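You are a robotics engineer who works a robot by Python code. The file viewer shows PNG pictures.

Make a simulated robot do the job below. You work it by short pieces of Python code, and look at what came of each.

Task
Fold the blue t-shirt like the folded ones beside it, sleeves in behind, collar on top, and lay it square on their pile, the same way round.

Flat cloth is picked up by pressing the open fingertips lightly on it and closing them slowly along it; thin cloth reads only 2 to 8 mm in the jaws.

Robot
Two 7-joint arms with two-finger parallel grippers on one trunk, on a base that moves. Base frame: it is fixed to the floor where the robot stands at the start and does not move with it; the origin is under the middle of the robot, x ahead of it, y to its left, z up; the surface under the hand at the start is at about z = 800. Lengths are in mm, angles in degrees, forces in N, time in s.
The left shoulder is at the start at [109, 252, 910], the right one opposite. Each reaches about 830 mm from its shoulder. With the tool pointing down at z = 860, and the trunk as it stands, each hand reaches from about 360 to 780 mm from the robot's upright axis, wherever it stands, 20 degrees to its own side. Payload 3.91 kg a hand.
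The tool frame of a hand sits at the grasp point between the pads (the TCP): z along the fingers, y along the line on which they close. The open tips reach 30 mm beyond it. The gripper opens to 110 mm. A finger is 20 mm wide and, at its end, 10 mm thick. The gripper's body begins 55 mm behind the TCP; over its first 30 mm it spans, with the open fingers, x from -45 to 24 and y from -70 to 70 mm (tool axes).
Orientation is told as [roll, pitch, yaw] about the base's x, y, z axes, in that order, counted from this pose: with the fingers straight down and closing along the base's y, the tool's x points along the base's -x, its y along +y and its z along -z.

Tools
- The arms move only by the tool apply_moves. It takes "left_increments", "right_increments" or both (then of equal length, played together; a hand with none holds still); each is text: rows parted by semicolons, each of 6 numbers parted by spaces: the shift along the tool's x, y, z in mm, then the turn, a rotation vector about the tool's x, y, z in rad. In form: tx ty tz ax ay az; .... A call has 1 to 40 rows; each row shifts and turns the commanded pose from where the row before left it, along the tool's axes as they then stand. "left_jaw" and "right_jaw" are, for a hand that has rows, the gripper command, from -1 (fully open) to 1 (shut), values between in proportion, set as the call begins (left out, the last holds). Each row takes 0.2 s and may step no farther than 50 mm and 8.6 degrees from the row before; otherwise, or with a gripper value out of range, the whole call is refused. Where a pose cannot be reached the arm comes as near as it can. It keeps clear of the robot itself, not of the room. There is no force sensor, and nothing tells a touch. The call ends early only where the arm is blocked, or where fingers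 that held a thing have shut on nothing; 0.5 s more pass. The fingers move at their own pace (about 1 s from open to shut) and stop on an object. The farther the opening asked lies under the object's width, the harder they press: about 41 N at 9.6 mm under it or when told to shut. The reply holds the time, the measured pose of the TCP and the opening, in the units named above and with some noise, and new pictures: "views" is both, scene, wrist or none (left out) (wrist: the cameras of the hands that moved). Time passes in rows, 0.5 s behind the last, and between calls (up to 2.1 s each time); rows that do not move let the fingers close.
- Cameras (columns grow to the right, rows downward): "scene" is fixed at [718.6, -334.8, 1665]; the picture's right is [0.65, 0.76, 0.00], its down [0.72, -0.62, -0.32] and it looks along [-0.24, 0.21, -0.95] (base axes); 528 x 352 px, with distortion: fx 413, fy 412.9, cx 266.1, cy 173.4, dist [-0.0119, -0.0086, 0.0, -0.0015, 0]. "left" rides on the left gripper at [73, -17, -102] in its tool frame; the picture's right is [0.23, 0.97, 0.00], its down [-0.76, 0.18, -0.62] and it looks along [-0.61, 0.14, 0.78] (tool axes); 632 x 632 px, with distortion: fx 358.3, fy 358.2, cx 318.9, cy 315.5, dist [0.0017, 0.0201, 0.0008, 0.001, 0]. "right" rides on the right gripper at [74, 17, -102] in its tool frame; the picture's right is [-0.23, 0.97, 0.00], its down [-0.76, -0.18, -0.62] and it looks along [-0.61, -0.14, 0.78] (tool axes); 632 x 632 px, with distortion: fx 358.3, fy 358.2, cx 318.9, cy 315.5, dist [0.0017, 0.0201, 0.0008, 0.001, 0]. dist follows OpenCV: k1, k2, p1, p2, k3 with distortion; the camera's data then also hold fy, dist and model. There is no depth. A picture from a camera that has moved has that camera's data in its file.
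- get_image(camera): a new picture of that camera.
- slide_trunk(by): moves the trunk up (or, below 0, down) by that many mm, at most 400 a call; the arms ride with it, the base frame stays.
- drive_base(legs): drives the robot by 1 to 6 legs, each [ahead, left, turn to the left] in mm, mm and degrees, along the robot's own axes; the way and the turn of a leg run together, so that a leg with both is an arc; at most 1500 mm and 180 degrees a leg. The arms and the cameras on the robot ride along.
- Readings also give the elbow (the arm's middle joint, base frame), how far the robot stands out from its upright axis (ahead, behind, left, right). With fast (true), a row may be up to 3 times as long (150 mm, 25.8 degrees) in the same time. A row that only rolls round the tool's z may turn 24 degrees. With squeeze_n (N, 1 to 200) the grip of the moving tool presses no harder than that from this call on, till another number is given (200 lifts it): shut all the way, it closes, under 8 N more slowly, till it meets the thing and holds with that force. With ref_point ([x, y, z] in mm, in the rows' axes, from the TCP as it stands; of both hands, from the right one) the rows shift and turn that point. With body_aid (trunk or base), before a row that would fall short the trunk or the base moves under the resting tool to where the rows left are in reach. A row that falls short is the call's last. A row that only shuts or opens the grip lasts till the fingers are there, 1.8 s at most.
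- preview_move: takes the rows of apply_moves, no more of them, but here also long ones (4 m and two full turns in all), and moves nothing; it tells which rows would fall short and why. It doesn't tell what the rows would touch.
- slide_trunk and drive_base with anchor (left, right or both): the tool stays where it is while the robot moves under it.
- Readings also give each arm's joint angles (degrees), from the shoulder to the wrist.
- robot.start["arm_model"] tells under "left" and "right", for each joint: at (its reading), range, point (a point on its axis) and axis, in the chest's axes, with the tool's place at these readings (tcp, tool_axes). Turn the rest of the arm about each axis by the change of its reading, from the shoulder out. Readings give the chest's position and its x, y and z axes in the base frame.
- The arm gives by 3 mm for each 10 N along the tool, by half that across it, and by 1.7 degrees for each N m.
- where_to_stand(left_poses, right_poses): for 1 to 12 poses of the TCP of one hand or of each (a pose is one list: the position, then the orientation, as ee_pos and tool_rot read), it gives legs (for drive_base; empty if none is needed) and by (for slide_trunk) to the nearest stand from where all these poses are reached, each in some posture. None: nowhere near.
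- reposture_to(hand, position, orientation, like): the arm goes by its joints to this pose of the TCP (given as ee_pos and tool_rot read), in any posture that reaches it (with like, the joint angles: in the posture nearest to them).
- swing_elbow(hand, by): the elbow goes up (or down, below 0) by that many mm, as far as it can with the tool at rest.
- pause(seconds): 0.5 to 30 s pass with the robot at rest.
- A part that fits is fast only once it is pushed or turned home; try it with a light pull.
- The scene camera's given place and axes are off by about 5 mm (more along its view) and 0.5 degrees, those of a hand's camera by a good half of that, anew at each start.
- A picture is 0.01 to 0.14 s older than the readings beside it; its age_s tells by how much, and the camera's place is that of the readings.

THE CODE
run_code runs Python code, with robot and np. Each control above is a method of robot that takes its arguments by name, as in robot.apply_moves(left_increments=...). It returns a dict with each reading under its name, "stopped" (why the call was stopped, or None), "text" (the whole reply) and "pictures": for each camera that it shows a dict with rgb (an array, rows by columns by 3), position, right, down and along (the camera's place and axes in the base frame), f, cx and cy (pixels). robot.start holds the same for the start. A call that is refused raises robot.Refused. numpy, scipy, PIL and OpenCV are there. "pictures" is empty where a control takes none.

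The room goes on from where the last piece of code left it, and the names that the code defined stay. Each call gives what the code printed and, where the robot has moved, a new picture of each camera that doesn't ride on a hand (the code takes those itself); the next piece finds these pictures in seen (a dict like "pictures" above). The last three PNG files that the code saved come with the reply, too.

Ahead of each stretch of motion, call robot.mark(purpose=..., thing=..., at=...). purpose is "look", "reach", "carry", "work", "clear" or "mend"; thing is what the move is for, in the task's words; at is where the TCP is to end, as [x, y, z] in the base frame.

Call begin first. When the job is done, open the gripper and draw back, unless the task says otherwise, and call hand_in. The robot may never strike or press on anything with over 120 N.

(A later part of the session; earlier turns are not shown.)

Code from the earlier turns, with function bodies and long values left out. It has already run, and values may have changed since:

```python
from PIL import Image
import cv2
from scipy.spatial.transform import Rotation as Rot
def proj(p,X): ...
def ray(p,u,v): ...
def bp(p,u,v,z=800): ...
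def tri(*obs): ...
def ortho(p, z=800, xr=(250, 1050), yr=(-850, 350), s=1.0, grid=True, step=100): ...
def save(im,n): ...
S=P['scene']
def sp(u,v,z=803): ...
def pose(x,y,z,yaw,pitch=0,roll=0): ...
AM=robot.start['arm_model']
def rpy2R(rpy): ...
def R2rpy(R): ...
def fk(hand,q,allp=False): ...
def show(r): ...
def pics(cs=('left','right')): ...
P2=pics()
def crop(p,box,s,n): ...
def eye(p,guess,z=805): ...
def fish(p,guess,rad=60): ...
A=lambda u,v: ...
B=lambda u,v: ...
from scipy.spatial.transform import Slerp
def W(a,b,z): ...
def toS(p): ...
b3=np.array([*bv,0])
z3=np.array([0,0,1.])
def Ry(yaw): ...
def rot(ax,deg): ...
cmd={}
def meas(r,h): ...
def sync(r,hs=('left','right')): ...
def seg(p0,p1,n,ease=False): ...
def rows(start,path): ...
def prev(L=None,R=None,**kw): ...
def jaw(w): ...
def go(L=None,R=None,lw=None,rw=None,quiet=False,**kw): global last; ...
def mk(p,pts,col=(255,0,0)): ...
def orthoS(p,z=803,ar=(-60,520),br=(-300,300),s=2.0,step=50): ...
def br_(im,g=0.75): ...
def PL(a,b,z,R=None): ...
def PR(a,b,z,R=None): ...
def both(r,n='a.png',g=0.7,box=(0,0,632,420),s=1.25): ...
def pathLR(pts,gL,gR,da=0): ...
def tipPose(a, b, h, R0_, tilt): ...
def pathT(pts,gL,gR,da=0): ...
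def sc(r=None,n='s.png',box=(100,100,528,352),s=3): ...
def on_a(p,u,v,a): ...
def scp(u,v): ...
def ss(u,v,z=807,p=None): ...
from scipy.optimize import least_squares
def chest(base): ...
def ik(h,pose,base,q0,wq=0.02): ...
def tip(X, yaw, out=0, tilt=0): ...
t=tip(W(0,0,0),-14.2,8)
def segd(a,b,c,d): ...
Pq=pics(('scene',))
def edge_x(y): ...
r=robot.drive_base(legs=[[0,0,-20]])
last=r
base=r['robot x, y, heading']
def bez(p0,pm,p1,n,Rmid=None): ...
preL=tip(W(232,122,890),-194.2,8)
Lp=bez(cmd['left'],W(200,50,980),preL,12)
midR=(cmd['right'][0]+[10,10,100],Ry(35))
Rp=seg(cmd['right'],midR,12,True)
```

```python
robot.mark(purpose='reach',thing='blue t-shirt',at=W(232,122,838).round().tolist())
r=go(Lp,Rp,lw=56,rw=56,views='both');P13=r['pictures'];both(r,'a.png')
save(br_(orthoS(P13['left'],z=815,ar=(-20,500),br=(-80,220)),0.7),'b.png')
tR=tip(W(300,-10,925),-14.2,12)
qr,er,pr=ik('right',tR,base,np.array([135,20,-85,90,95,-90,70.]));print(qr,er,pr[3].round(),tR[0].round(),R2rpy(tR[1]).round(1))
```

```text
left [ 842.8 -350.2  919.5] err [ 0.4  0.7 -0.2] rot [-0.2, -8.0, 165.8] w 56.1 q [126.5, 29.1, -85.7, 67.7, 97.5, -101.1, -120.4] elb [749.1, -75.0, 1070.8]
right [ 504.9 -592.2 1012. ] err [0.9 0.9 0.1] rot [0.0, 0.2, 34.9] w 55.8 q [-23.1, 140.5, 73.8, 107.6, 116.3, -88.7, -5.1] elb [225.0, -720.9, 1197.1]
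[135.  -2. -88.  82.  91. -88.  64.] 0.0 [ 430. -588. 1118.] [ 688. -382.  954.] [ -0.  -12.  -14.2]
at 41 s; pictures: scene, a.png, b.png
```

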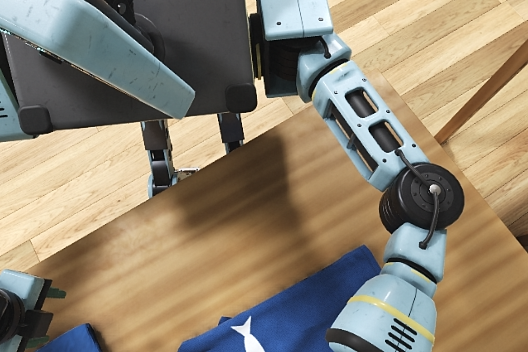

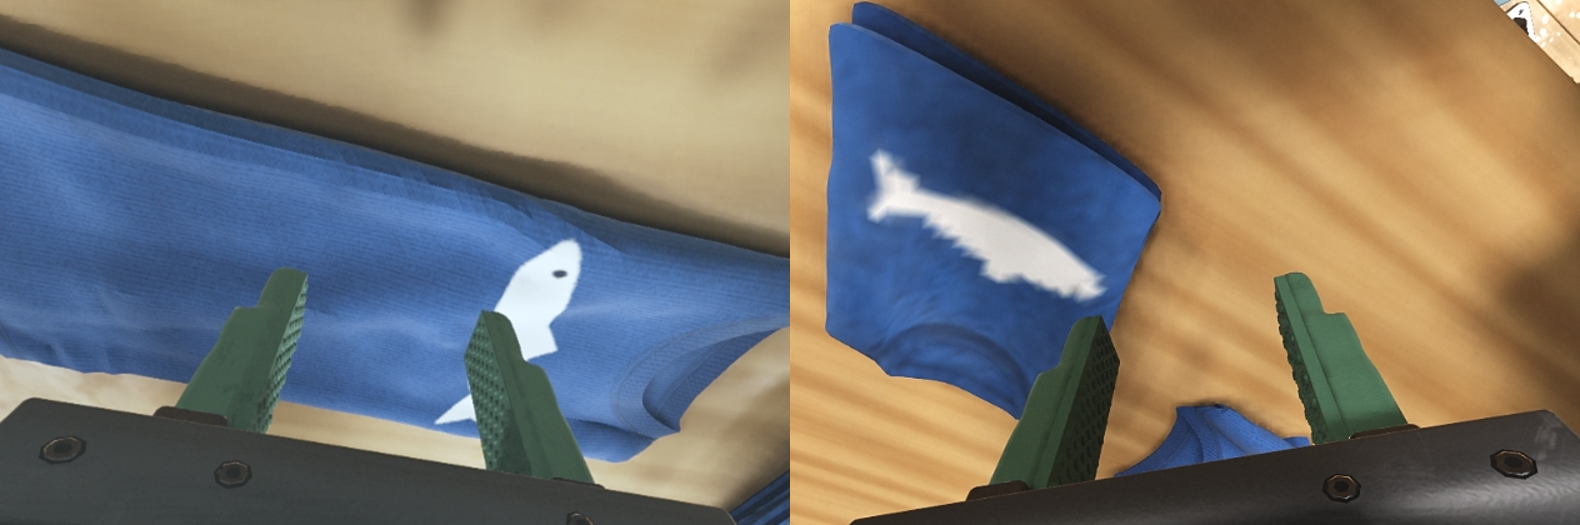

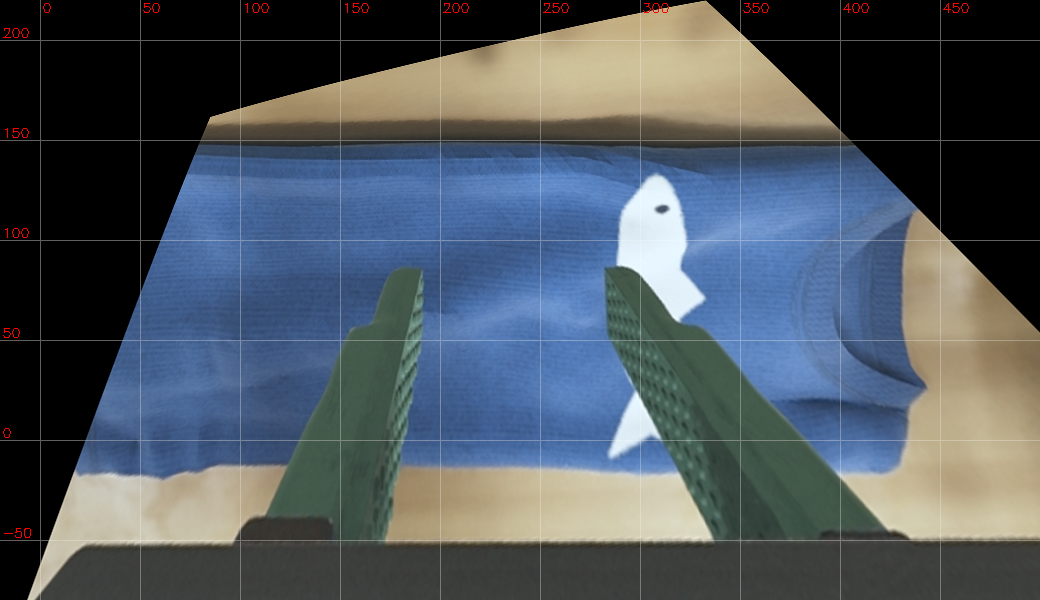

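```python
tR=tip(W(310,-30,925),-14.2,12)
qr,er,pr=ik('right',tR,base,np.array([130,10,-90,85,90,-88,65.]));print(qr,er)
robot.mark(purpose='reach',thing='blue t-shirt',at=W(225,0,838).round().tolist())
try:
    r=robot.reposture_to(hand='right',position=tR[0].round(1).tolist(),orientation=R2rpy(tR[1]).round(1).tolist(),like=qr.tolist());last=r;show(r);sync(r,('right',))
    P14=pics();both({'pictures':P14},'a.png')
    save(orthoS(P14['right'],z=815,ar=(-20,500),br=(-80,220)),'b.png')
except robot.Refused as e: print('refused',e)
```

```text
[134.   2. -87.  89.  90. -89.  67.] 0.0
refused it found no way there; nothing moved
at 41 s; pictures: scene
```

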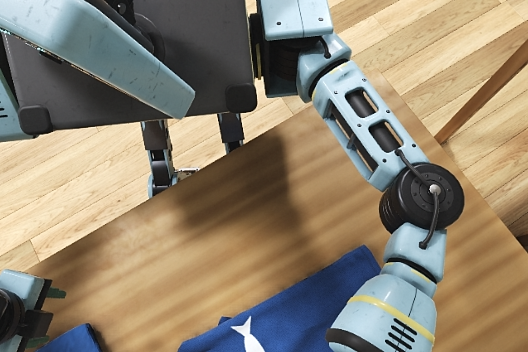

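```python
save(ortho(S,z=0,xr=(-700,700),yr=(-1300,600),s=0.6,step=200),'a.png')
def RW(x,y,z): return np.array([base[0],base[1],0])+rot(z3,base[2])@np.array([x,y,z],float)
q0=np.array(last['right_joint angles']);c,Cc=chest(base)
for xy in [(450,-250),(430,-300),(400,-350),(380,-400),(350,-450)]:
    T=(RW(*xy,1000),Ry(10))
    q1,e,_=ik('right',T,base,np.array([140,50,-95,110,95,-90,40.]))
    ps=np.array([Cc@fk('right',q0+(q1-q0)*t)[0]+c for t in np.linspace(0,1,21)])
    line=np.array([ps[0]+(ps[-1]-ps[0])*t for t in np.linspace(0,1,41)])
    print(xy,T[0].round(),q1,e,'dev',np.linalg.norm(ps[:,None]-line[None],axis=2).min(1).max().round(),'z',ps[:,2].min().round(),ps[:,2].max().round())
```

```text
(450, -250) [ 446. -646. 1000.] [ 144.   54.  -90.  115.  108. -100.   18.] 0.0 dev 228.0 z 965.0 1066.0
(430, -300) [ 402. -676. 1000.] [ 145.   63.  -90.  118.  108. -102.   13.] 0.0 dev 184.0 z 973.0 1071.0
(400, -350) [ 349. -700. 1000.] [ 146.   73.  -89.  122.  108. -106.    7.] 0.0 dev 139.0 z 982.0 1077.0
(380, -400) [ 304. -730. 1000.] [ 147.   82.  -89.  122.  107. -109.   -1.] 0.0 dev 112.0 z 987.0 1087.0
(350, -450) [ 251. -755. 1000.] [ 148.   91.  -87.  122.  105. -113.  -10.] 0.0 dev 107.0 z 997.0 1102.0
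at 41 s; pictures: a.png
```

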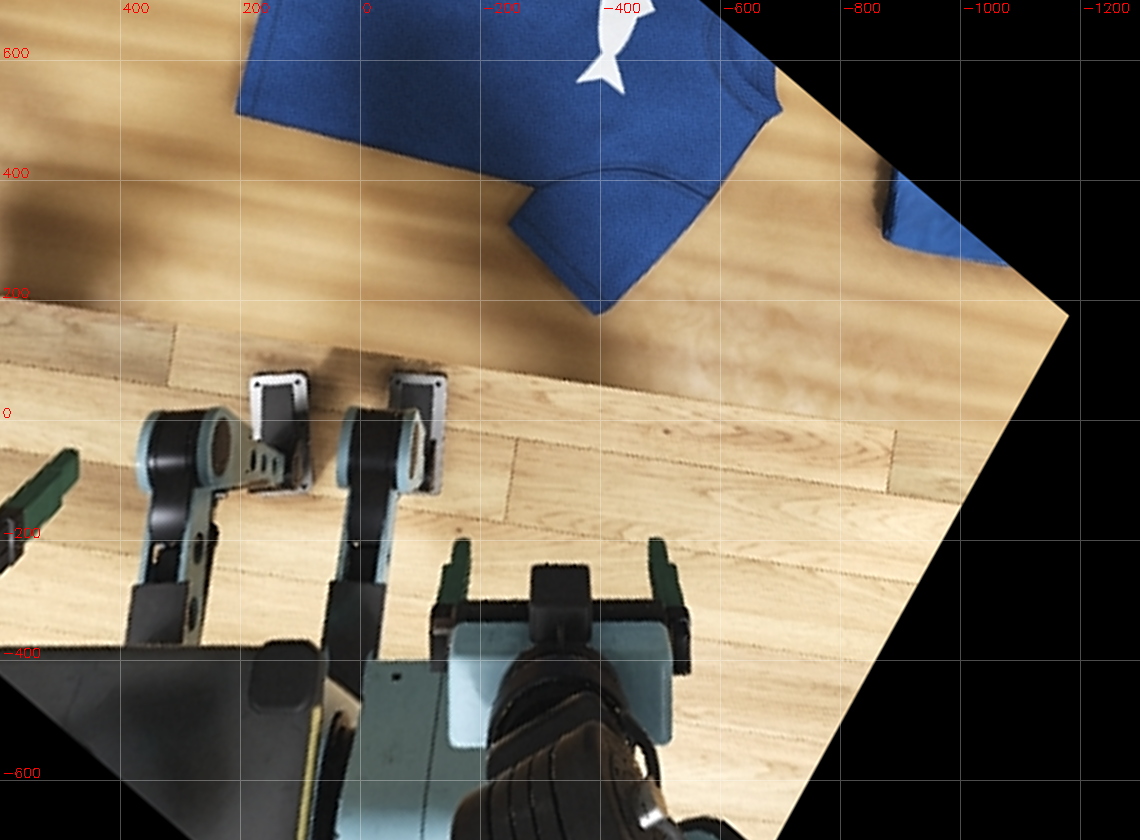

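```python
done=False
for xy in [(435,-290),(415,-325),(400,-350),(380,-400)]:
    T=(RW(*xy,1000),Ry(10))
    q1,e,_=ik('right',T,base,np.array([140,50,-95,110,95,-90,40.]))
    try:
        r=robot.reposture_to(hand='right',position=T[0].round(1).tolist(),orientation=[0,0,10],like=q1.tolist());last=r;sync(r,('right',));done=True
        print(xy,r['stopped'],r['right_ee_pos'],r['right_tool_rot'],r['right_joint angles'],r['right_elbow'],r['chest position']);break
    except robot.Refused as e: print(xy,'refused',e)
if done:
    preR=tip(W(226,2,890),-14.2,12)
    Rp=bez(cmd['right'],W(380,-60,985),preR,14)
    prev(None,Rp+seg(preR,tip(W(226,2,808),-14.2,12),3))
```

```text
(435, -290) None [411.7, -670.3, 1000.5] [0.3, 0.1, 9.8] [145.1, 61.4, -91.3, 116.5, 108.1, -101.4, 12.9] [124.9, -760.0, 1121.0] [265.7, -215.4, 1062.0]
right hand would fall short: row 14 (row 14: the arm would meet the robot's body; short by 7.0 mm and 0.0 degrees; another posture of the arm reaches the last pose; with body_aid the robot looks for a place from which the rows are in reach)
at 48 s; pictures: scene
```

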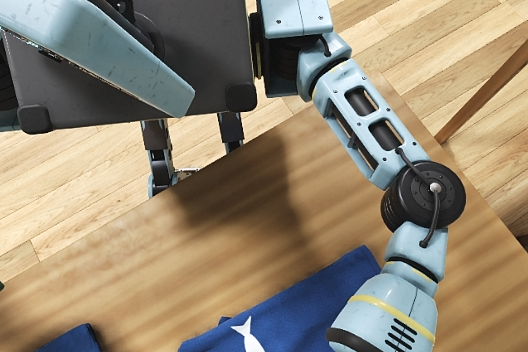

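```python
def pv(L=None,R=None):
    kw={}
    if L: kw['left_increments']=rows(cmd['left'],L)
    if R: kw['right_increments']=rows(cmd['right'],R)
    return robot.preview_move(**kw)['text']
for oL,oR in [(8,12),(8,8),(8,16),(14,12),(14,8)]:
    preR=tip(W(226,2,885),-14.2,oR);preL=tip(W(230,124,885),-194.2,oL)
    Rp=bez(cmd['right'],W(380,-60,985),preR,14)+seg(preR,tip(W(226,2,808),-14.2,oR),3)
    Lp=seg(cmd['left'],preL,14)+seg(preL,tip(W(230,124,808),-194.2,oL),3)
    print(oL,oR,pv(Lp,Rp))
```

```text
8 12 every row is in reach
8 8 right hand would fall short: row 13 (row 13: the arm would meet the robot's body; short by 11.0 mm and 1.0 degrees; another posture of the arm reaches the last pose; with body_aid the robot looks for a place from which the rows are in reach)
8 16 every row is in reach
14 12 every row is in reach
14 8 right hand would fall short: row 13 (row 13: the arm would meet the robot's body; short by 11.0 mm and 1.0 degrees; another posture of the arm reaches the last pose; with body_aid the robot looks for a place from which the rows are in reach)
at 48 s; pictures: scene
```

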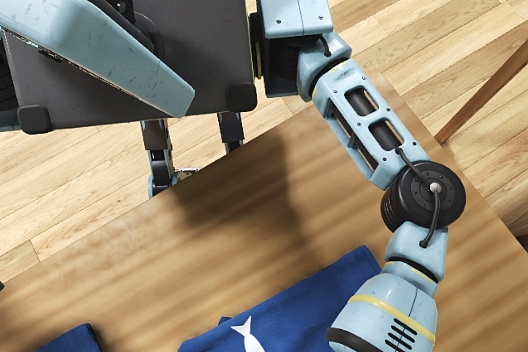

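```python
oL,oR=8,13
preR=tip(W(226,2,870),-14.2,oR);preL=tip(W(230,124,870),-194.2,oL)
Rp=bez(cmd['right'],W(380,-60,985),preR,14);Lp=seg(cmd['left'],preL,14,True)
t=pv(Lp,Rp);print(t)
if 'every row' in t:
    r=go(Lp,Rp,views='both');P14=r['pictures'];both(r,'a.png')
    save(np.vstack([br_(orthoS(P14['left'],z=815,ar=(-20,500),br=(-60,200)),0.7),orthoS(P14['right'],z=815,ar=(-20,500),br=(-60,200))]),'b.png')
```

```text
every row is in reach
left [ 845.1 -348.7  899.9] err [0.3 0.7 0.2] rot [-0.1, -7.9, 165.9] w 56.1 q [125.6, 29.6, -88.0, 68.0, 97.7, -98.1, -120.8] elb [750.1, -72.0, 1067.0]
right [ 715.9 -311.2  898.3] err [-1.1  1.7 -0.9] rot [-0.4, -13.0, -13.7] w 55.8 q [126.8, -13.7, -88.6, 71.8, 81.5, -86.5, 65.4] elb [460.0, -521.0, 1073.1]
at 52 s; pictures: scene, a.png, b.png
```

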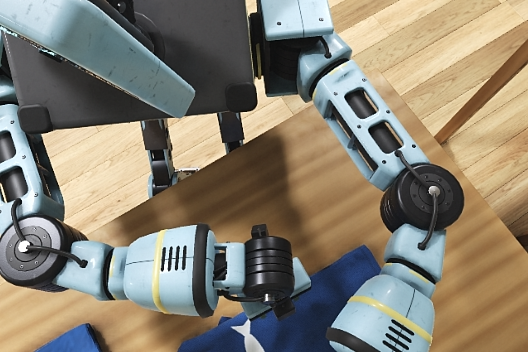

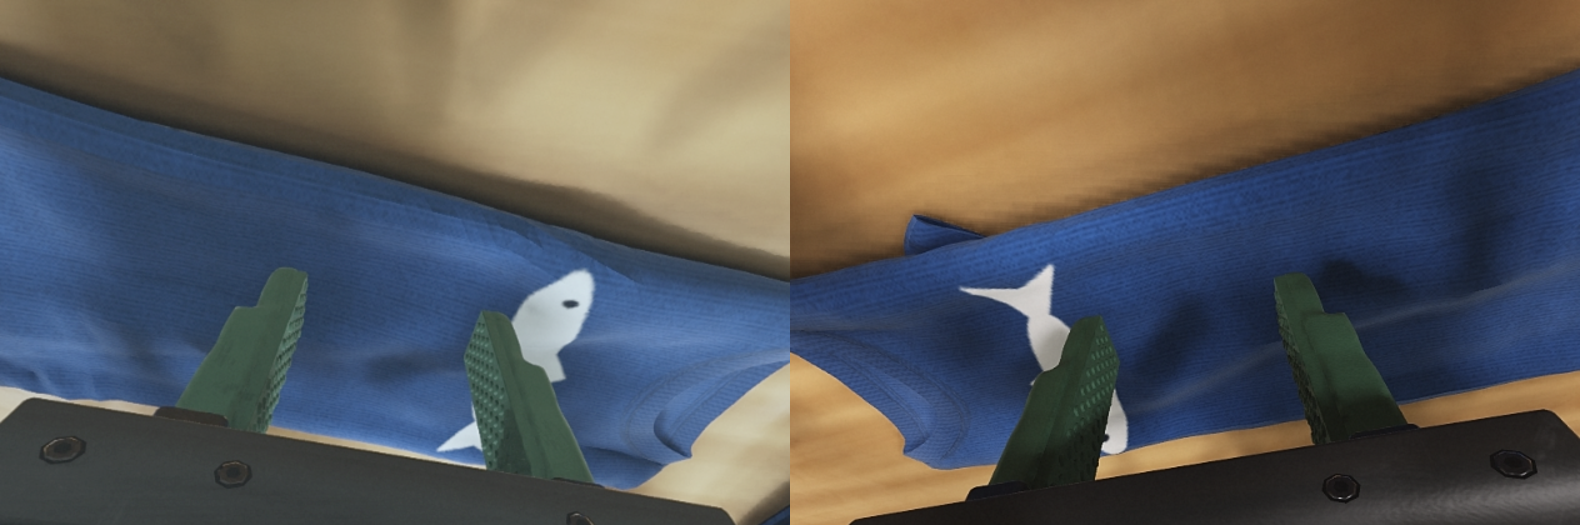

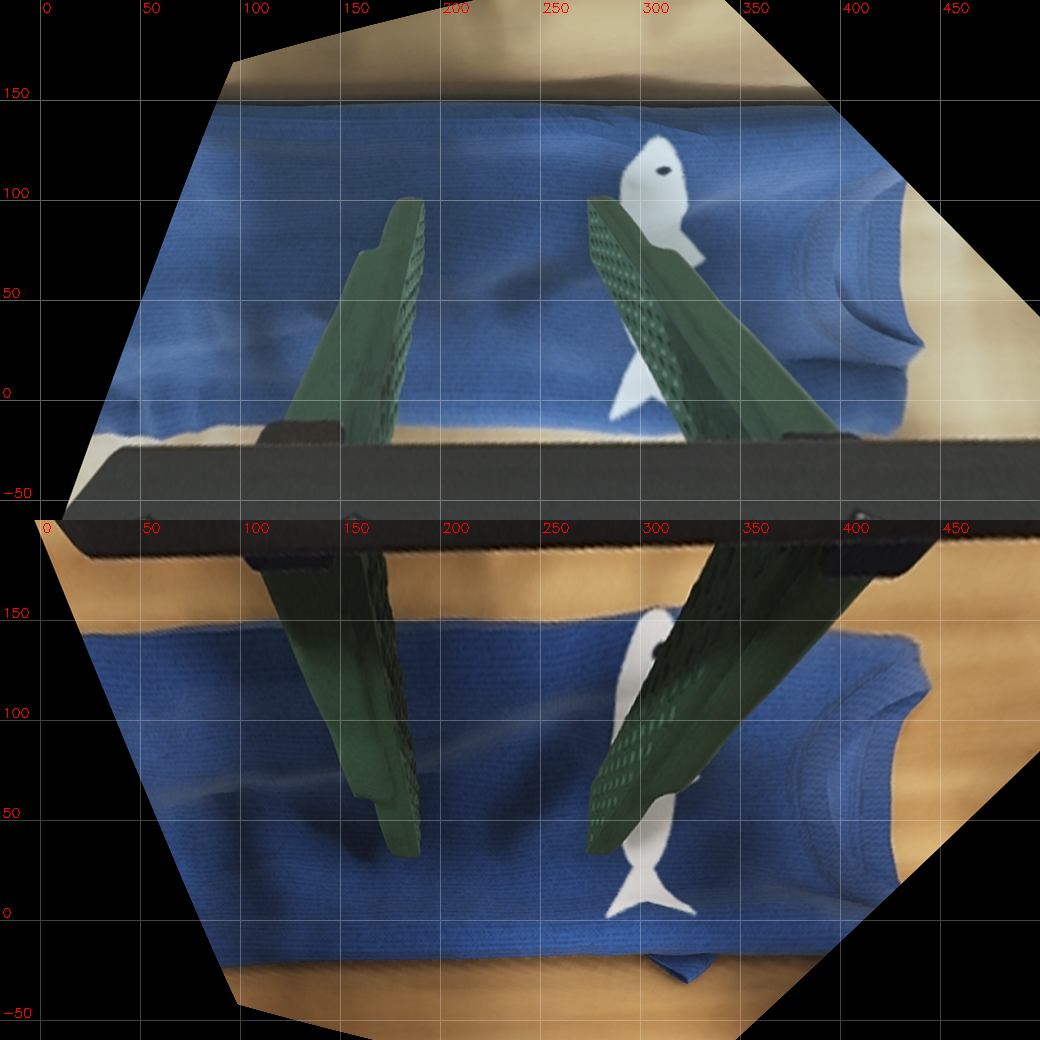

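```python
mL=(227,121);mR=(226.5,8)
def TL(a,b,z): return tip(W(a,b,z),-194.2,oL)
def TR(a,b,z): return tip(W(a,b,z),-14.2,oR)
Lp=[TL(*mL,z) for z in (848,828,816,810,806.5)];Rp=[TR(*mR,z) for z in (848,828,816,810,806.5)]
t=pv(Lp,Rp);print(t)
if 'every row' in t:
    r=go(Lp,Rp,views='wrist');both(r,'a.png',box=(80,100,560,400),s=1.6)
```

```text
every row is in reach
left [ 842.7 -345.2  839.2] err [0.  0.6 3. ] rot [0.0, -7.7, 165.9] w 56.1 q [120.1, 30.7, -88.8, 69.8, 94.4, -92.8, -120.7] elb [751.2, -66.1, 1034.1]
right [ 721.8 -314.1  839.7] err [-0.9  0.8  4. ] rot [-0.1, -13.2, -13.8] w 55.8 q [122.3, -14.0, -93.8, 70.3, 78.5, -80.9, 65.4] elb [461.1, -520.1, 1043.0]
at 53 s; pictures: scene, a.png
```

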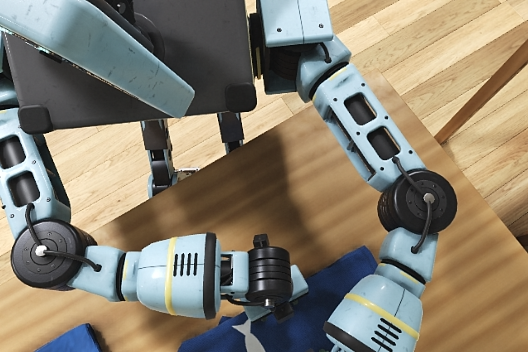

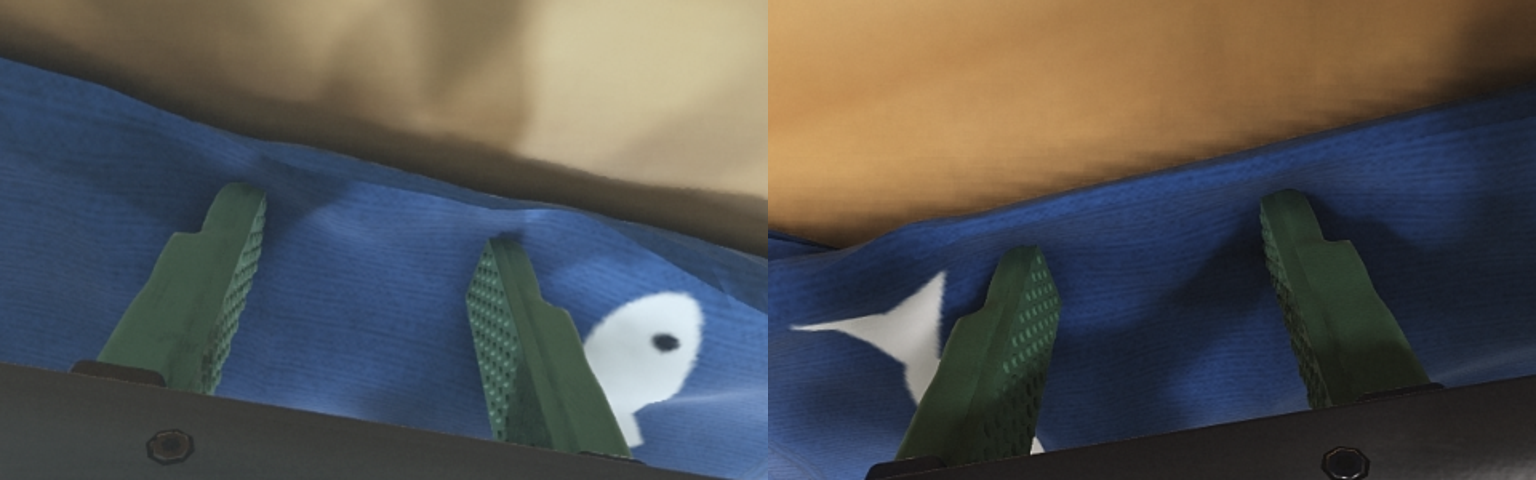

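```python
robot.mark(purpose='work',thing='blue t-shirt',at=cmd['right'][0].round().tolist())
r=go([cmd['left']],[cmd['right']],lw=44,rw=44,quiet=True)
r=go([cmd['left']],[cmd['right']],lw=32,rw=32,views='wrist');both(r,'a.png',box=(80,100,560,400),s=1.6)
```

```text
left [ 842.5 -345.3  839.1] err [-0.2  0.5  2.9] rot [0.0, -7.9, 165.9] w 32.0 q [120.0, 30.6, -88.7, 69.7, 94.5, -92.9, -120.8] elb [751.1, -66.9, 1034.0]
right [ 721.4 -313.6  839.6] err [-1.3  1.3  3.9] rot [0.0, -13.3, -13.8] w 31.7 q [122.2, -13.9, -93.7, 70.6, 78.4, -80.8, 65.5] elb [461.1, -521.0, 1043.0]
at 55 s; pictures: scene, a.png
```

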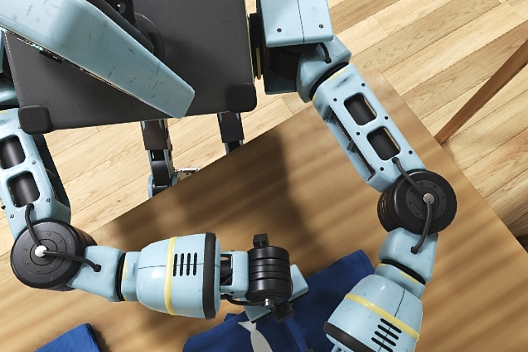

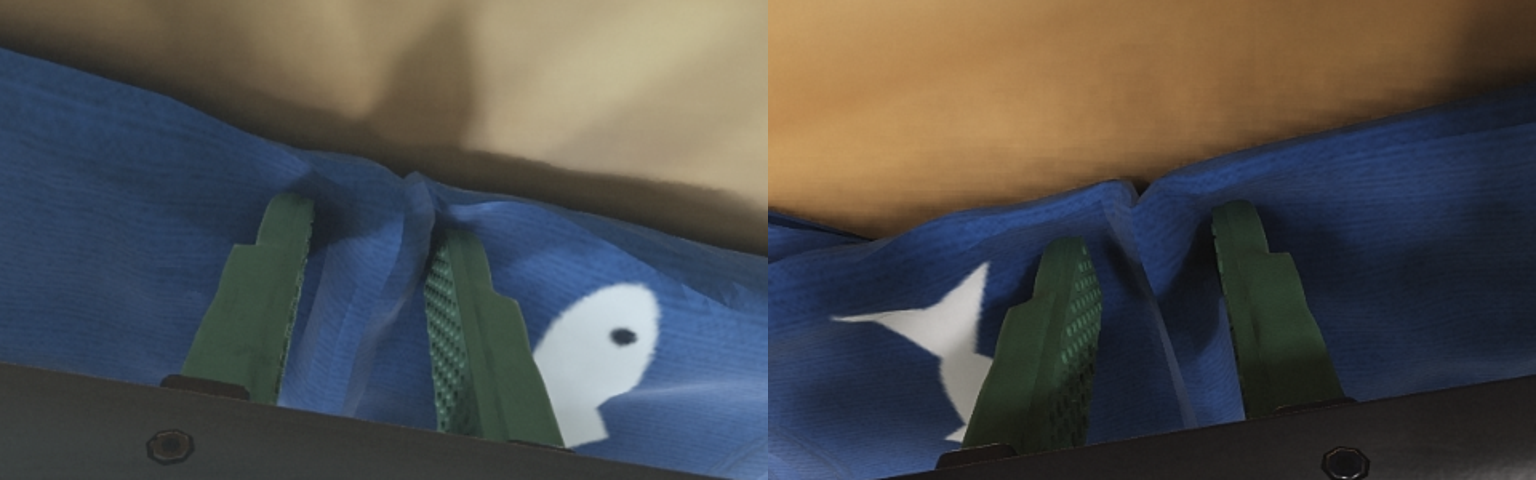

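```python
r=go([cmd['left']],[cmd['right']],lw=20,rw=20,quiet=True)
r=go([cmd['left']],[cmd['right']],lw=0,rw=0,views='wrist');both(r,'a.png',box=(80,100,560,400),s=1.6)
# pair frame: centre c (fingertips), heading psi of the collar direction, tilt toward the collar
half=(mL[1]-mR[1])/2
def pair(c,psi,tilt=0,oL_=None,oR_=None,hw=None):
    oL_=oL if oL_ is None else oL_;oR_=oR if oR_ is None else oR_;hw=half if hw is None else hw
    u=rot(z3,psi)@np.array([1.,0,0]);v=rot(z3,psi)@np.array([0,1.,0]);T=rot(np.cross(-z3,u),tilt)
    out=[]
    for s,o,yaw in((1,oL_,psi-90),(-1,oR_,psi+90)):
        Q=T@Ry(yaw)@rot([0,1,0],-o);out.append((np.array(c)+s*hw*v-30*Q[:,2],Q))
    return out
c0_=W(226.75,(mL[1]+mR[1])/2,806.5)
a_,b_=pair(c0_,-104.2);print((a_[0]-cmd['left'][0]).round(1),(b_[0]-cmd['right'][0]).round(1),R2rpy(a_[1]).round(1),R2rpy(b_[1]).round(1))
def pp(lst):
    o=[pair(*x) for x in lst];return [x[0] for x in o],[x[1] for x in o]
cb=(mL[1]+mR[1])/2
lift=[(W(226.75+da,cb,806.5+h),-104.2) for da,h in[(0,10),(3,26),(10,48),(20,74),(32,102),(44,130),(55,158),(64,186),(70,212),(74,236),(76,256)]]
Lp,Rp=pp(lift);print(pv(Lp,Rp))
```

```text
left [ 842.4 -345.5  839.3] err [-0.3  0.3  3.1] rot [0.1, -7.7, 165.9] w 5.9 q [120.0, 30.7, -88.6, 70.0, 94.3, -92.8, -120.7] elb [751.1, -65.9, 1034.1]
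right [ 721.6 -313.5  839.7] err [-1.1  1.4  4. ] rot [0.2, -13.3, -13.8] w 6.9 q [122.1, -13.8, -93.5, 70.6, 78.3, -80.7, 65.4] elb [461.0, -521.1, 1042.0]
[0.1 0.2 0. ] [-0.1 -0.2  0. ] [  0.   -8.  165.8] [  0.  -13.  -14.2]
every row is in reach
at 61 s; pictures: scene, a.png
```

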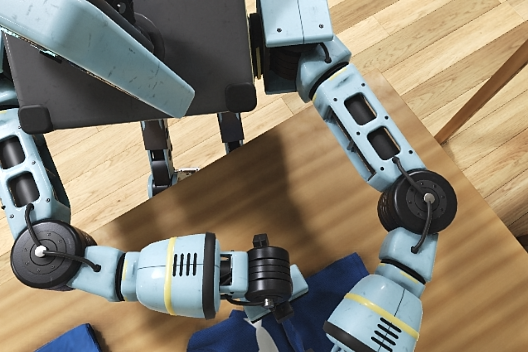

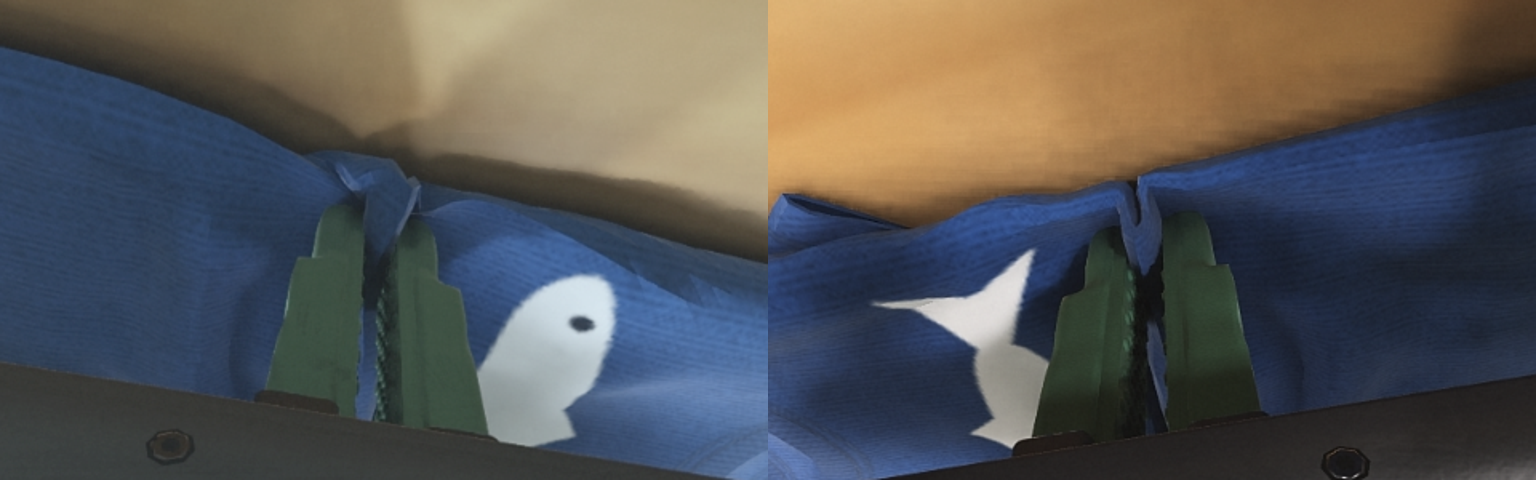

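```python
lift=[(W(226.75+da,cb+db,806.5+h),-104.2) for da,db,h in[(0,0,9),(6,0,22),(18,0,40),(33,0,60),(48,0,82),(61,0,106),(71,0,131),(78,0,156),(82,-2,181),(84,-5,205),(85,-10,228),(85,-16,246)]]
Lp,Rp=pp(lift);t=pv(Lp,Rp);print(t)
if 'every row' in t:
    robot.mark(purpose='work',thing='blue t-shirt',at=Rp[-1][0].round().tolist())
    r=go(Lp,Rp,views='both');P15=r['pictures'];both(r,'a.png');Sp=sc(r)
```

```text
every row is in reach
left [ 807.  -423.5 1082.5] err [0.6 0.5 0.3] rot [0.0, -8.1, 165.7] w 5.9 q [141.5, 8.0, -82.2, 38.5, 100.8, -115.5, -124.9] elb [690.9, -178.8, 1160.1]
right [ 684.  -391.9 1081.4] err [-2.2  1.7 -0.3] rot [-0.5, -13.2, -13.9] w 6.9 q [142.5, -2.8, -76.4, 72.7, 93.9, -100.8, 57.2] elb [420.0, -570.0, 1168.0]
at 64 s; pictures: scene, a.png, s.png
```

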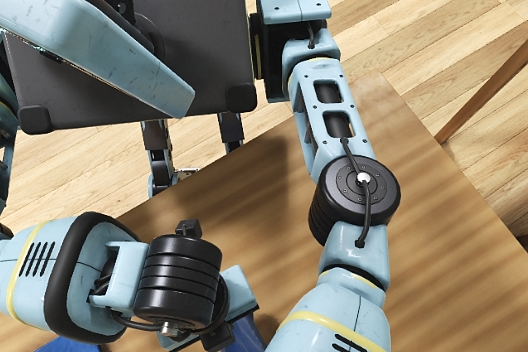

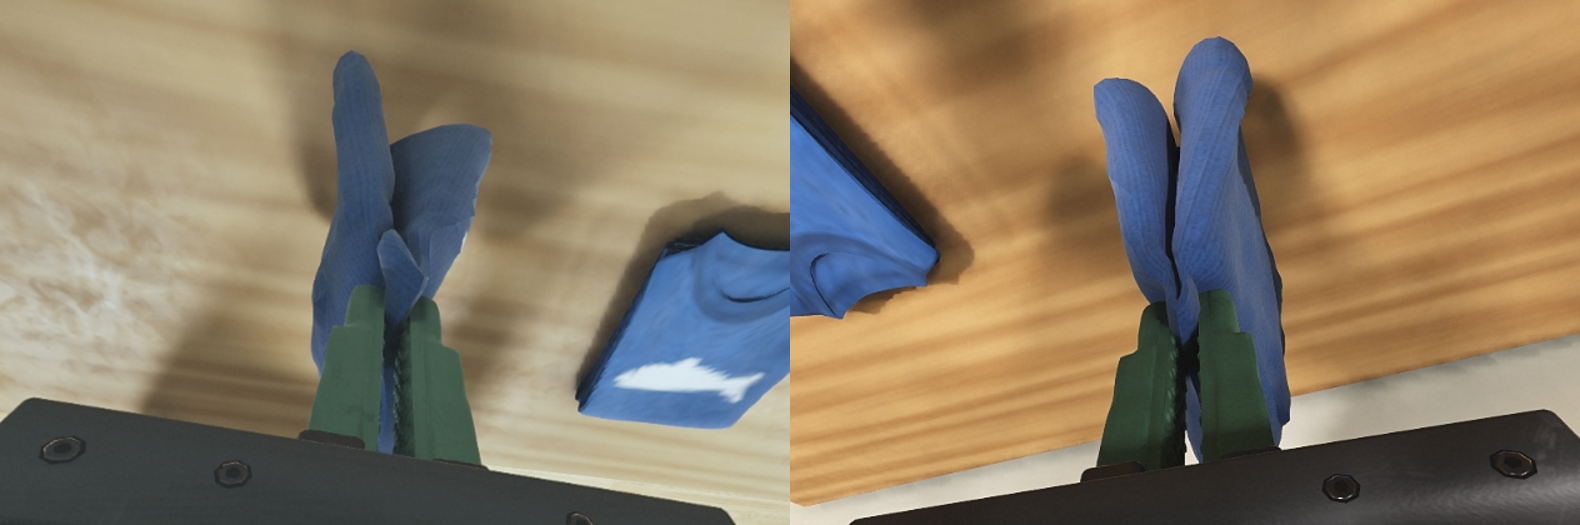

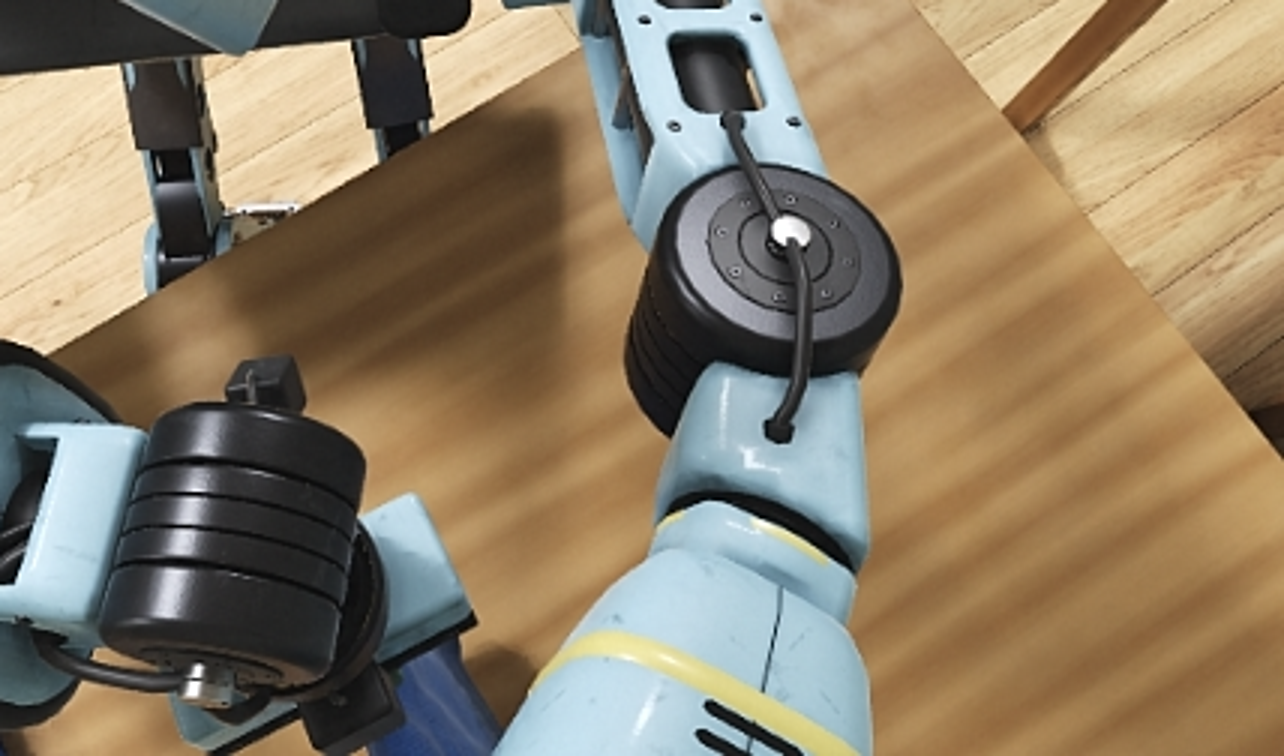

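```python
save(ortho(P2['right'],z=803,xr=(100,1100),yr=(-1500,-500),s=0.9),'a.png')
cA=lift[-1][0];cB=RW(660,0,1078)
mid=(cA+cB)/2+RW(-50,0,0)-RW(0,0,0)+[0,0,5]
turn=[]
n=13
for i in range(1,n+1):
    t=i/n;t=0.5*t+0.5*(3*t*t-2*t**3)
    turn.append(((1-t)**2*cA+2*t*(1-t)*mid+t*t*cB,-104.2+(base[2]+104.2)*t,18*t*t))
Lp,Rp=pp(turn);print(pv(Lp,Rp));print(cB)
```

```text
every row is in reach
[ 760.72487437 -557.5271923  1078.        ]
at 66 s; pictures: scene, a.png
```

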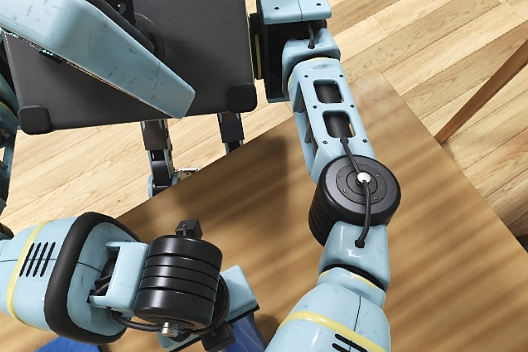

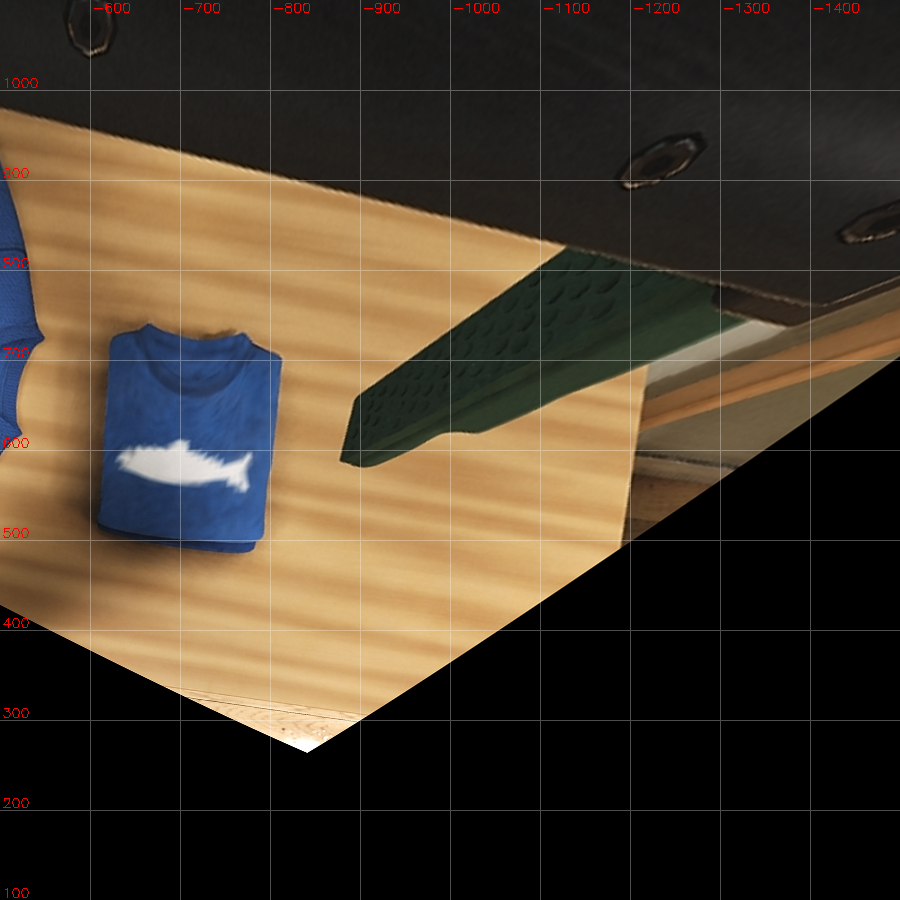

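```python
robot.mark(purpose='carry',thing='blue t-shirt',at=[720,-710,1105])
r=go(Lp,Rp,views='both');P16=r['pictures'];both(r,'a.png');print(r['chest position'],r['robot x, y, heading'],r['stands out'])
```

```text
left [ 788.1 -501.2 1106.9] err [0.8 1.  0.6] rot [18.3, -7.8, -126.8] w 5.3 q [144.7, 10.4, -84.5, 56.4, 95.3, -91.1, -43.5] elb [692.9, -163.0, 1177.0]
right [ 716.6 -602.3 1106.4] err [-1.   2.4  0.6] rot [-18.9, -12.0, 60.1] w 6.9 q [138.9, 13.8, -73.5, 60.9, 88.9, -93.5, -43.3] elb [370.0, -653.2, 1149.8]
[265.6, -215.4, 1061.7] [215.5, -185.6, -34.3] [690.0, 310.0, 350.0, 380.0]
at 69 s; pictures: scene, a.png
```

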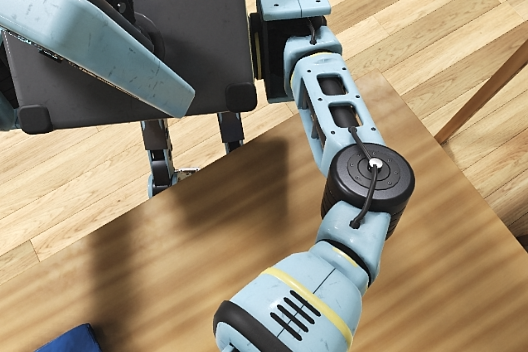

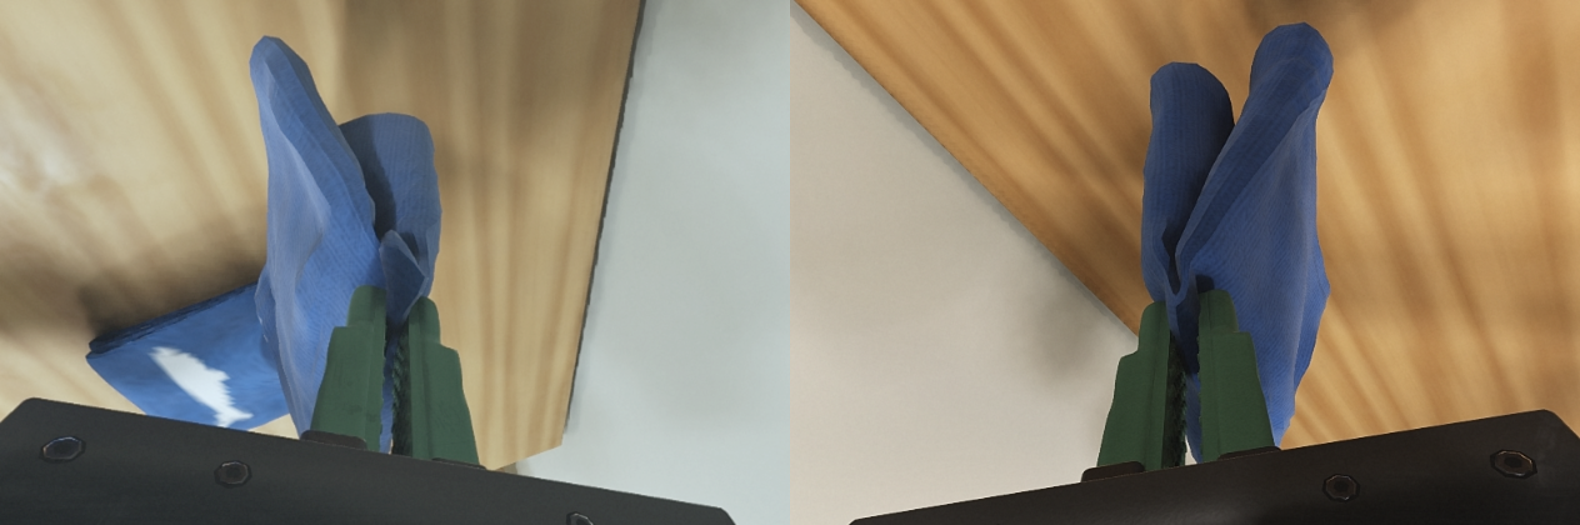

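```python
r=robot.drive_base(legs=[[34,-481,28.3]]);last=r;show(r);sync(r);base=r['robot x, y, heading']
P17=pics();both({'pictures':P17},'a.png')
save(np.hstack([br_(ortho(P17['left'],z=836,xr=(420,820),yr=(-880,-520),s=2,step=50),0.7),ortho(P17['right'],z=836,xr=(420,820),yr=(-880,-520),s=2,step=50)]),'b.png')
```

```text
stopped None
time_s 74.8
left_ee_pos [742.9, -643.7, 1106.6]
left_tool_rot [18.3, -7.8, -98.7]
left_width 5.3
left_joint angles [144.7, 10.4, -84.5, 56.4, 95.3, -91.1, -43.6]
left_elbow [499.9, -390.9, 1177.0]
right_ee_pos [727.9, -766.6, 1106.1]
right_tool_rot [-18.9, -12.0, 88.1]
right_width 6.6
right_joint angles [138.9, 13.9, -73.5, 61.0, 88.8, -93.5, -43.1]
right_elbow [446.0, -974.9, 1150.2]
trunk travel left (down, up) [-313.0, 202.0]
robot x, y, heading [82.9, -633.1, -5.8]
stands out [690.0, 310.0, 350.0, 380.0]
chest position [147.6, -638.5, 1061.5]
chest axes [[0.8349, -0.0861, -0.5437], [0.1027, 0.9947, 0.0001], [0.5408, -0.0559, 0.8393]]
at 75 s; pictures: scene, a.png, b.png
```

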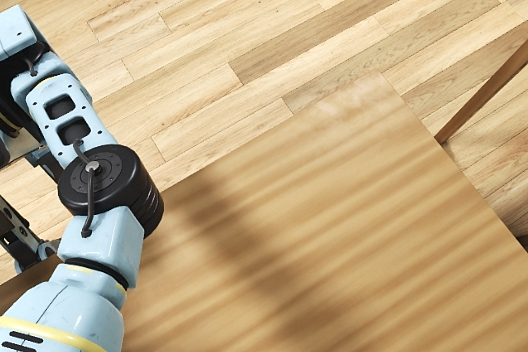

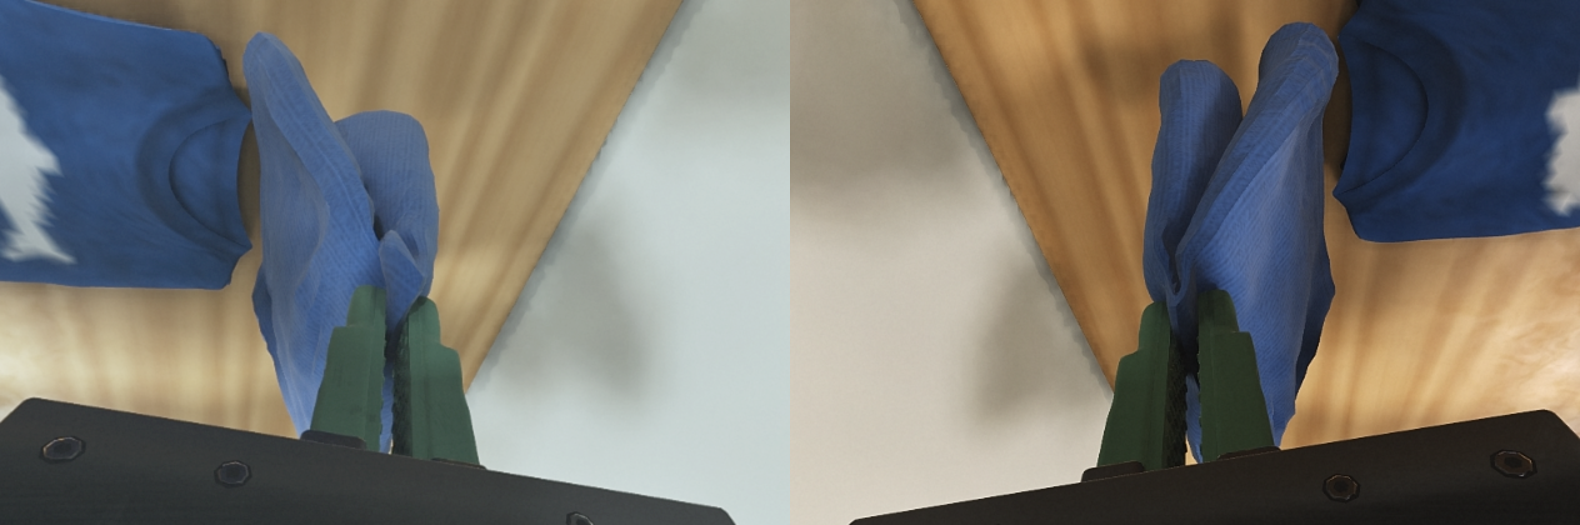

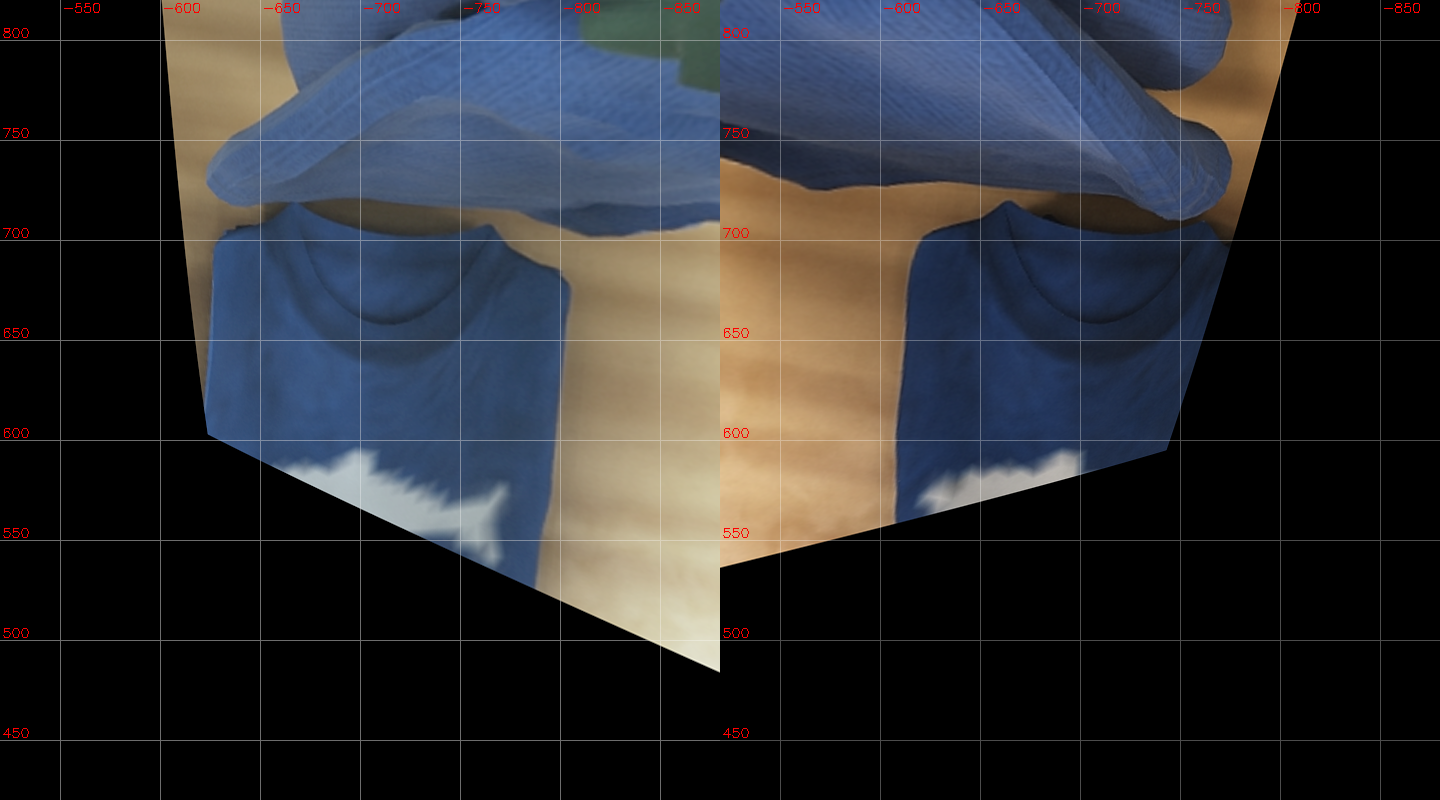

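```python
O=np.array([501.,-694.,0]);psiP=-5.8
uP=rot(z3,psiP)@np.array([1.,0,0]);vP=rot(z3,psiP)@np.array([0,1.,0])
def U(u,v,z): return O+u*uP+v*vP+[0,0,z]
def toU(X): d=np.asarray(X,float)-O;return np.array([d@uP,d@vP,d[2]]).round(1)
tp=lambda h:cmd[h][0]+30*cmd[h][1][:,2]
print(toU(tp('left')),toU(tp('right')),half)
lay=[(242,8,1066,19),(240,3,1048,20),(235,0,1031,21),(224,0,1018,22),(206,0,1006,24),(186,0,992,26),(165,0,976,28),(144,0,959,30),(123,0,942,32),(102,0,925,34),(82,0,909,36),(63,0,894,38),(46,0,881,39),(32,0,871,40),(22,0,864,40),(16,0,861,40)]
def layp(l): return pp([(U(u,v,z),psiP,t) for u,v,z,t in l])
Lp,Rp=layp(lay);print(pv(Lp,Rp))
```

```text
[ 244.8   70.2 1078.4] [ 242.4  -42.8 1078.3] 56.5
every row is in reach
at 75 s; pictures: scene
```

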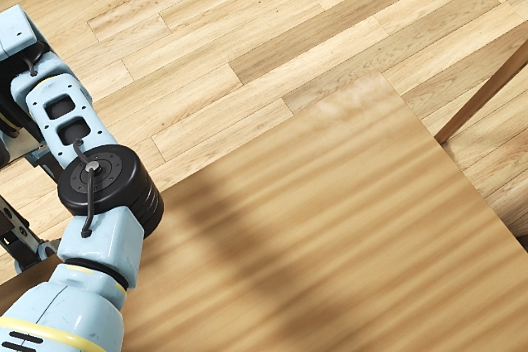

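```python
robot.mark(purpose='carry',thing='blue t-shirt',at=Rp[-1][0].round().tolist())
r=go(Lp[:8],Rp[:8],views='both');P18=r['pictures'];both(r,'a.png')
def orthoU(p,z,ur=(-70,290),vr=(-150,150),s=2.4,step=50):
    Us=np.arange(ur[1],ur[0],-1/s);Vs=np.arange(vr[1],vr[0],-1/s);Vv,Uu=np.meshgrid(Vs,Us)
    X=O+Uu[...,None]*uP+Vv[...,None]*vP+np.array([0,0,z])
    uv=proj(p,X).astype(np.float32);im=np.ascontiguousarray(cv2.remap(p['rgb'],uv[...,0],uv[...,1],cv2.INTER_CUBIC));im=br_(im,0.75);ov=im.copy()
    for u in range(int(np.ceil(ur[0]/step)*step),int(ur[1]),step):
        c=int((ur[1]-u)*s);cv2.line(ov,(0,c),(im.shape[1],c),(255,255,255),1)
        for t in(im,ov): cv2.putText(t,str(u),(2,c-3),0,0.45,(255,0,0),1)
    for v in range(int(np.ceil(vr[0]/step)*step),int(vr[1]),step):
        c=int((vr[1]-v)*s);cv2.line(ov,(c,0),(c,im.shape[0]),(255,255,255),1)
        for t in(im,ov): cv2.putText(t,str(v),(c+2,12),0,0.45,(255,0,0),1)
    return cv2.addWeighted(im,0.75,ov,0.25,0)
save(np.hstack([orthoU(P18['left'],838),orthoU(P18['right'],838)]),'b.png')
```

```text
left [ 635.5 -646.6  984.6] err [-0.1  0.1 -0.1] rot [30.2, -7.1, -99.9] w 5.3 q [138.1, 25.5, -91.0, 107.2, 76.3, -78.9, -7.9] elb [503.0, -305.0, 1133.0]
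right [ 623.2 -769.9  984.7] err [-0.1  0.1  0.4] rot [-30.7, -11.3, 91.0] w 6.6 q [126.7, 34.1, -78.0, 111.9, 72.4, -82.2, -15.7] elb [410.9, -1082.0, 1076.9]
at 78 s; pictures: scene, a.png, b.png
```

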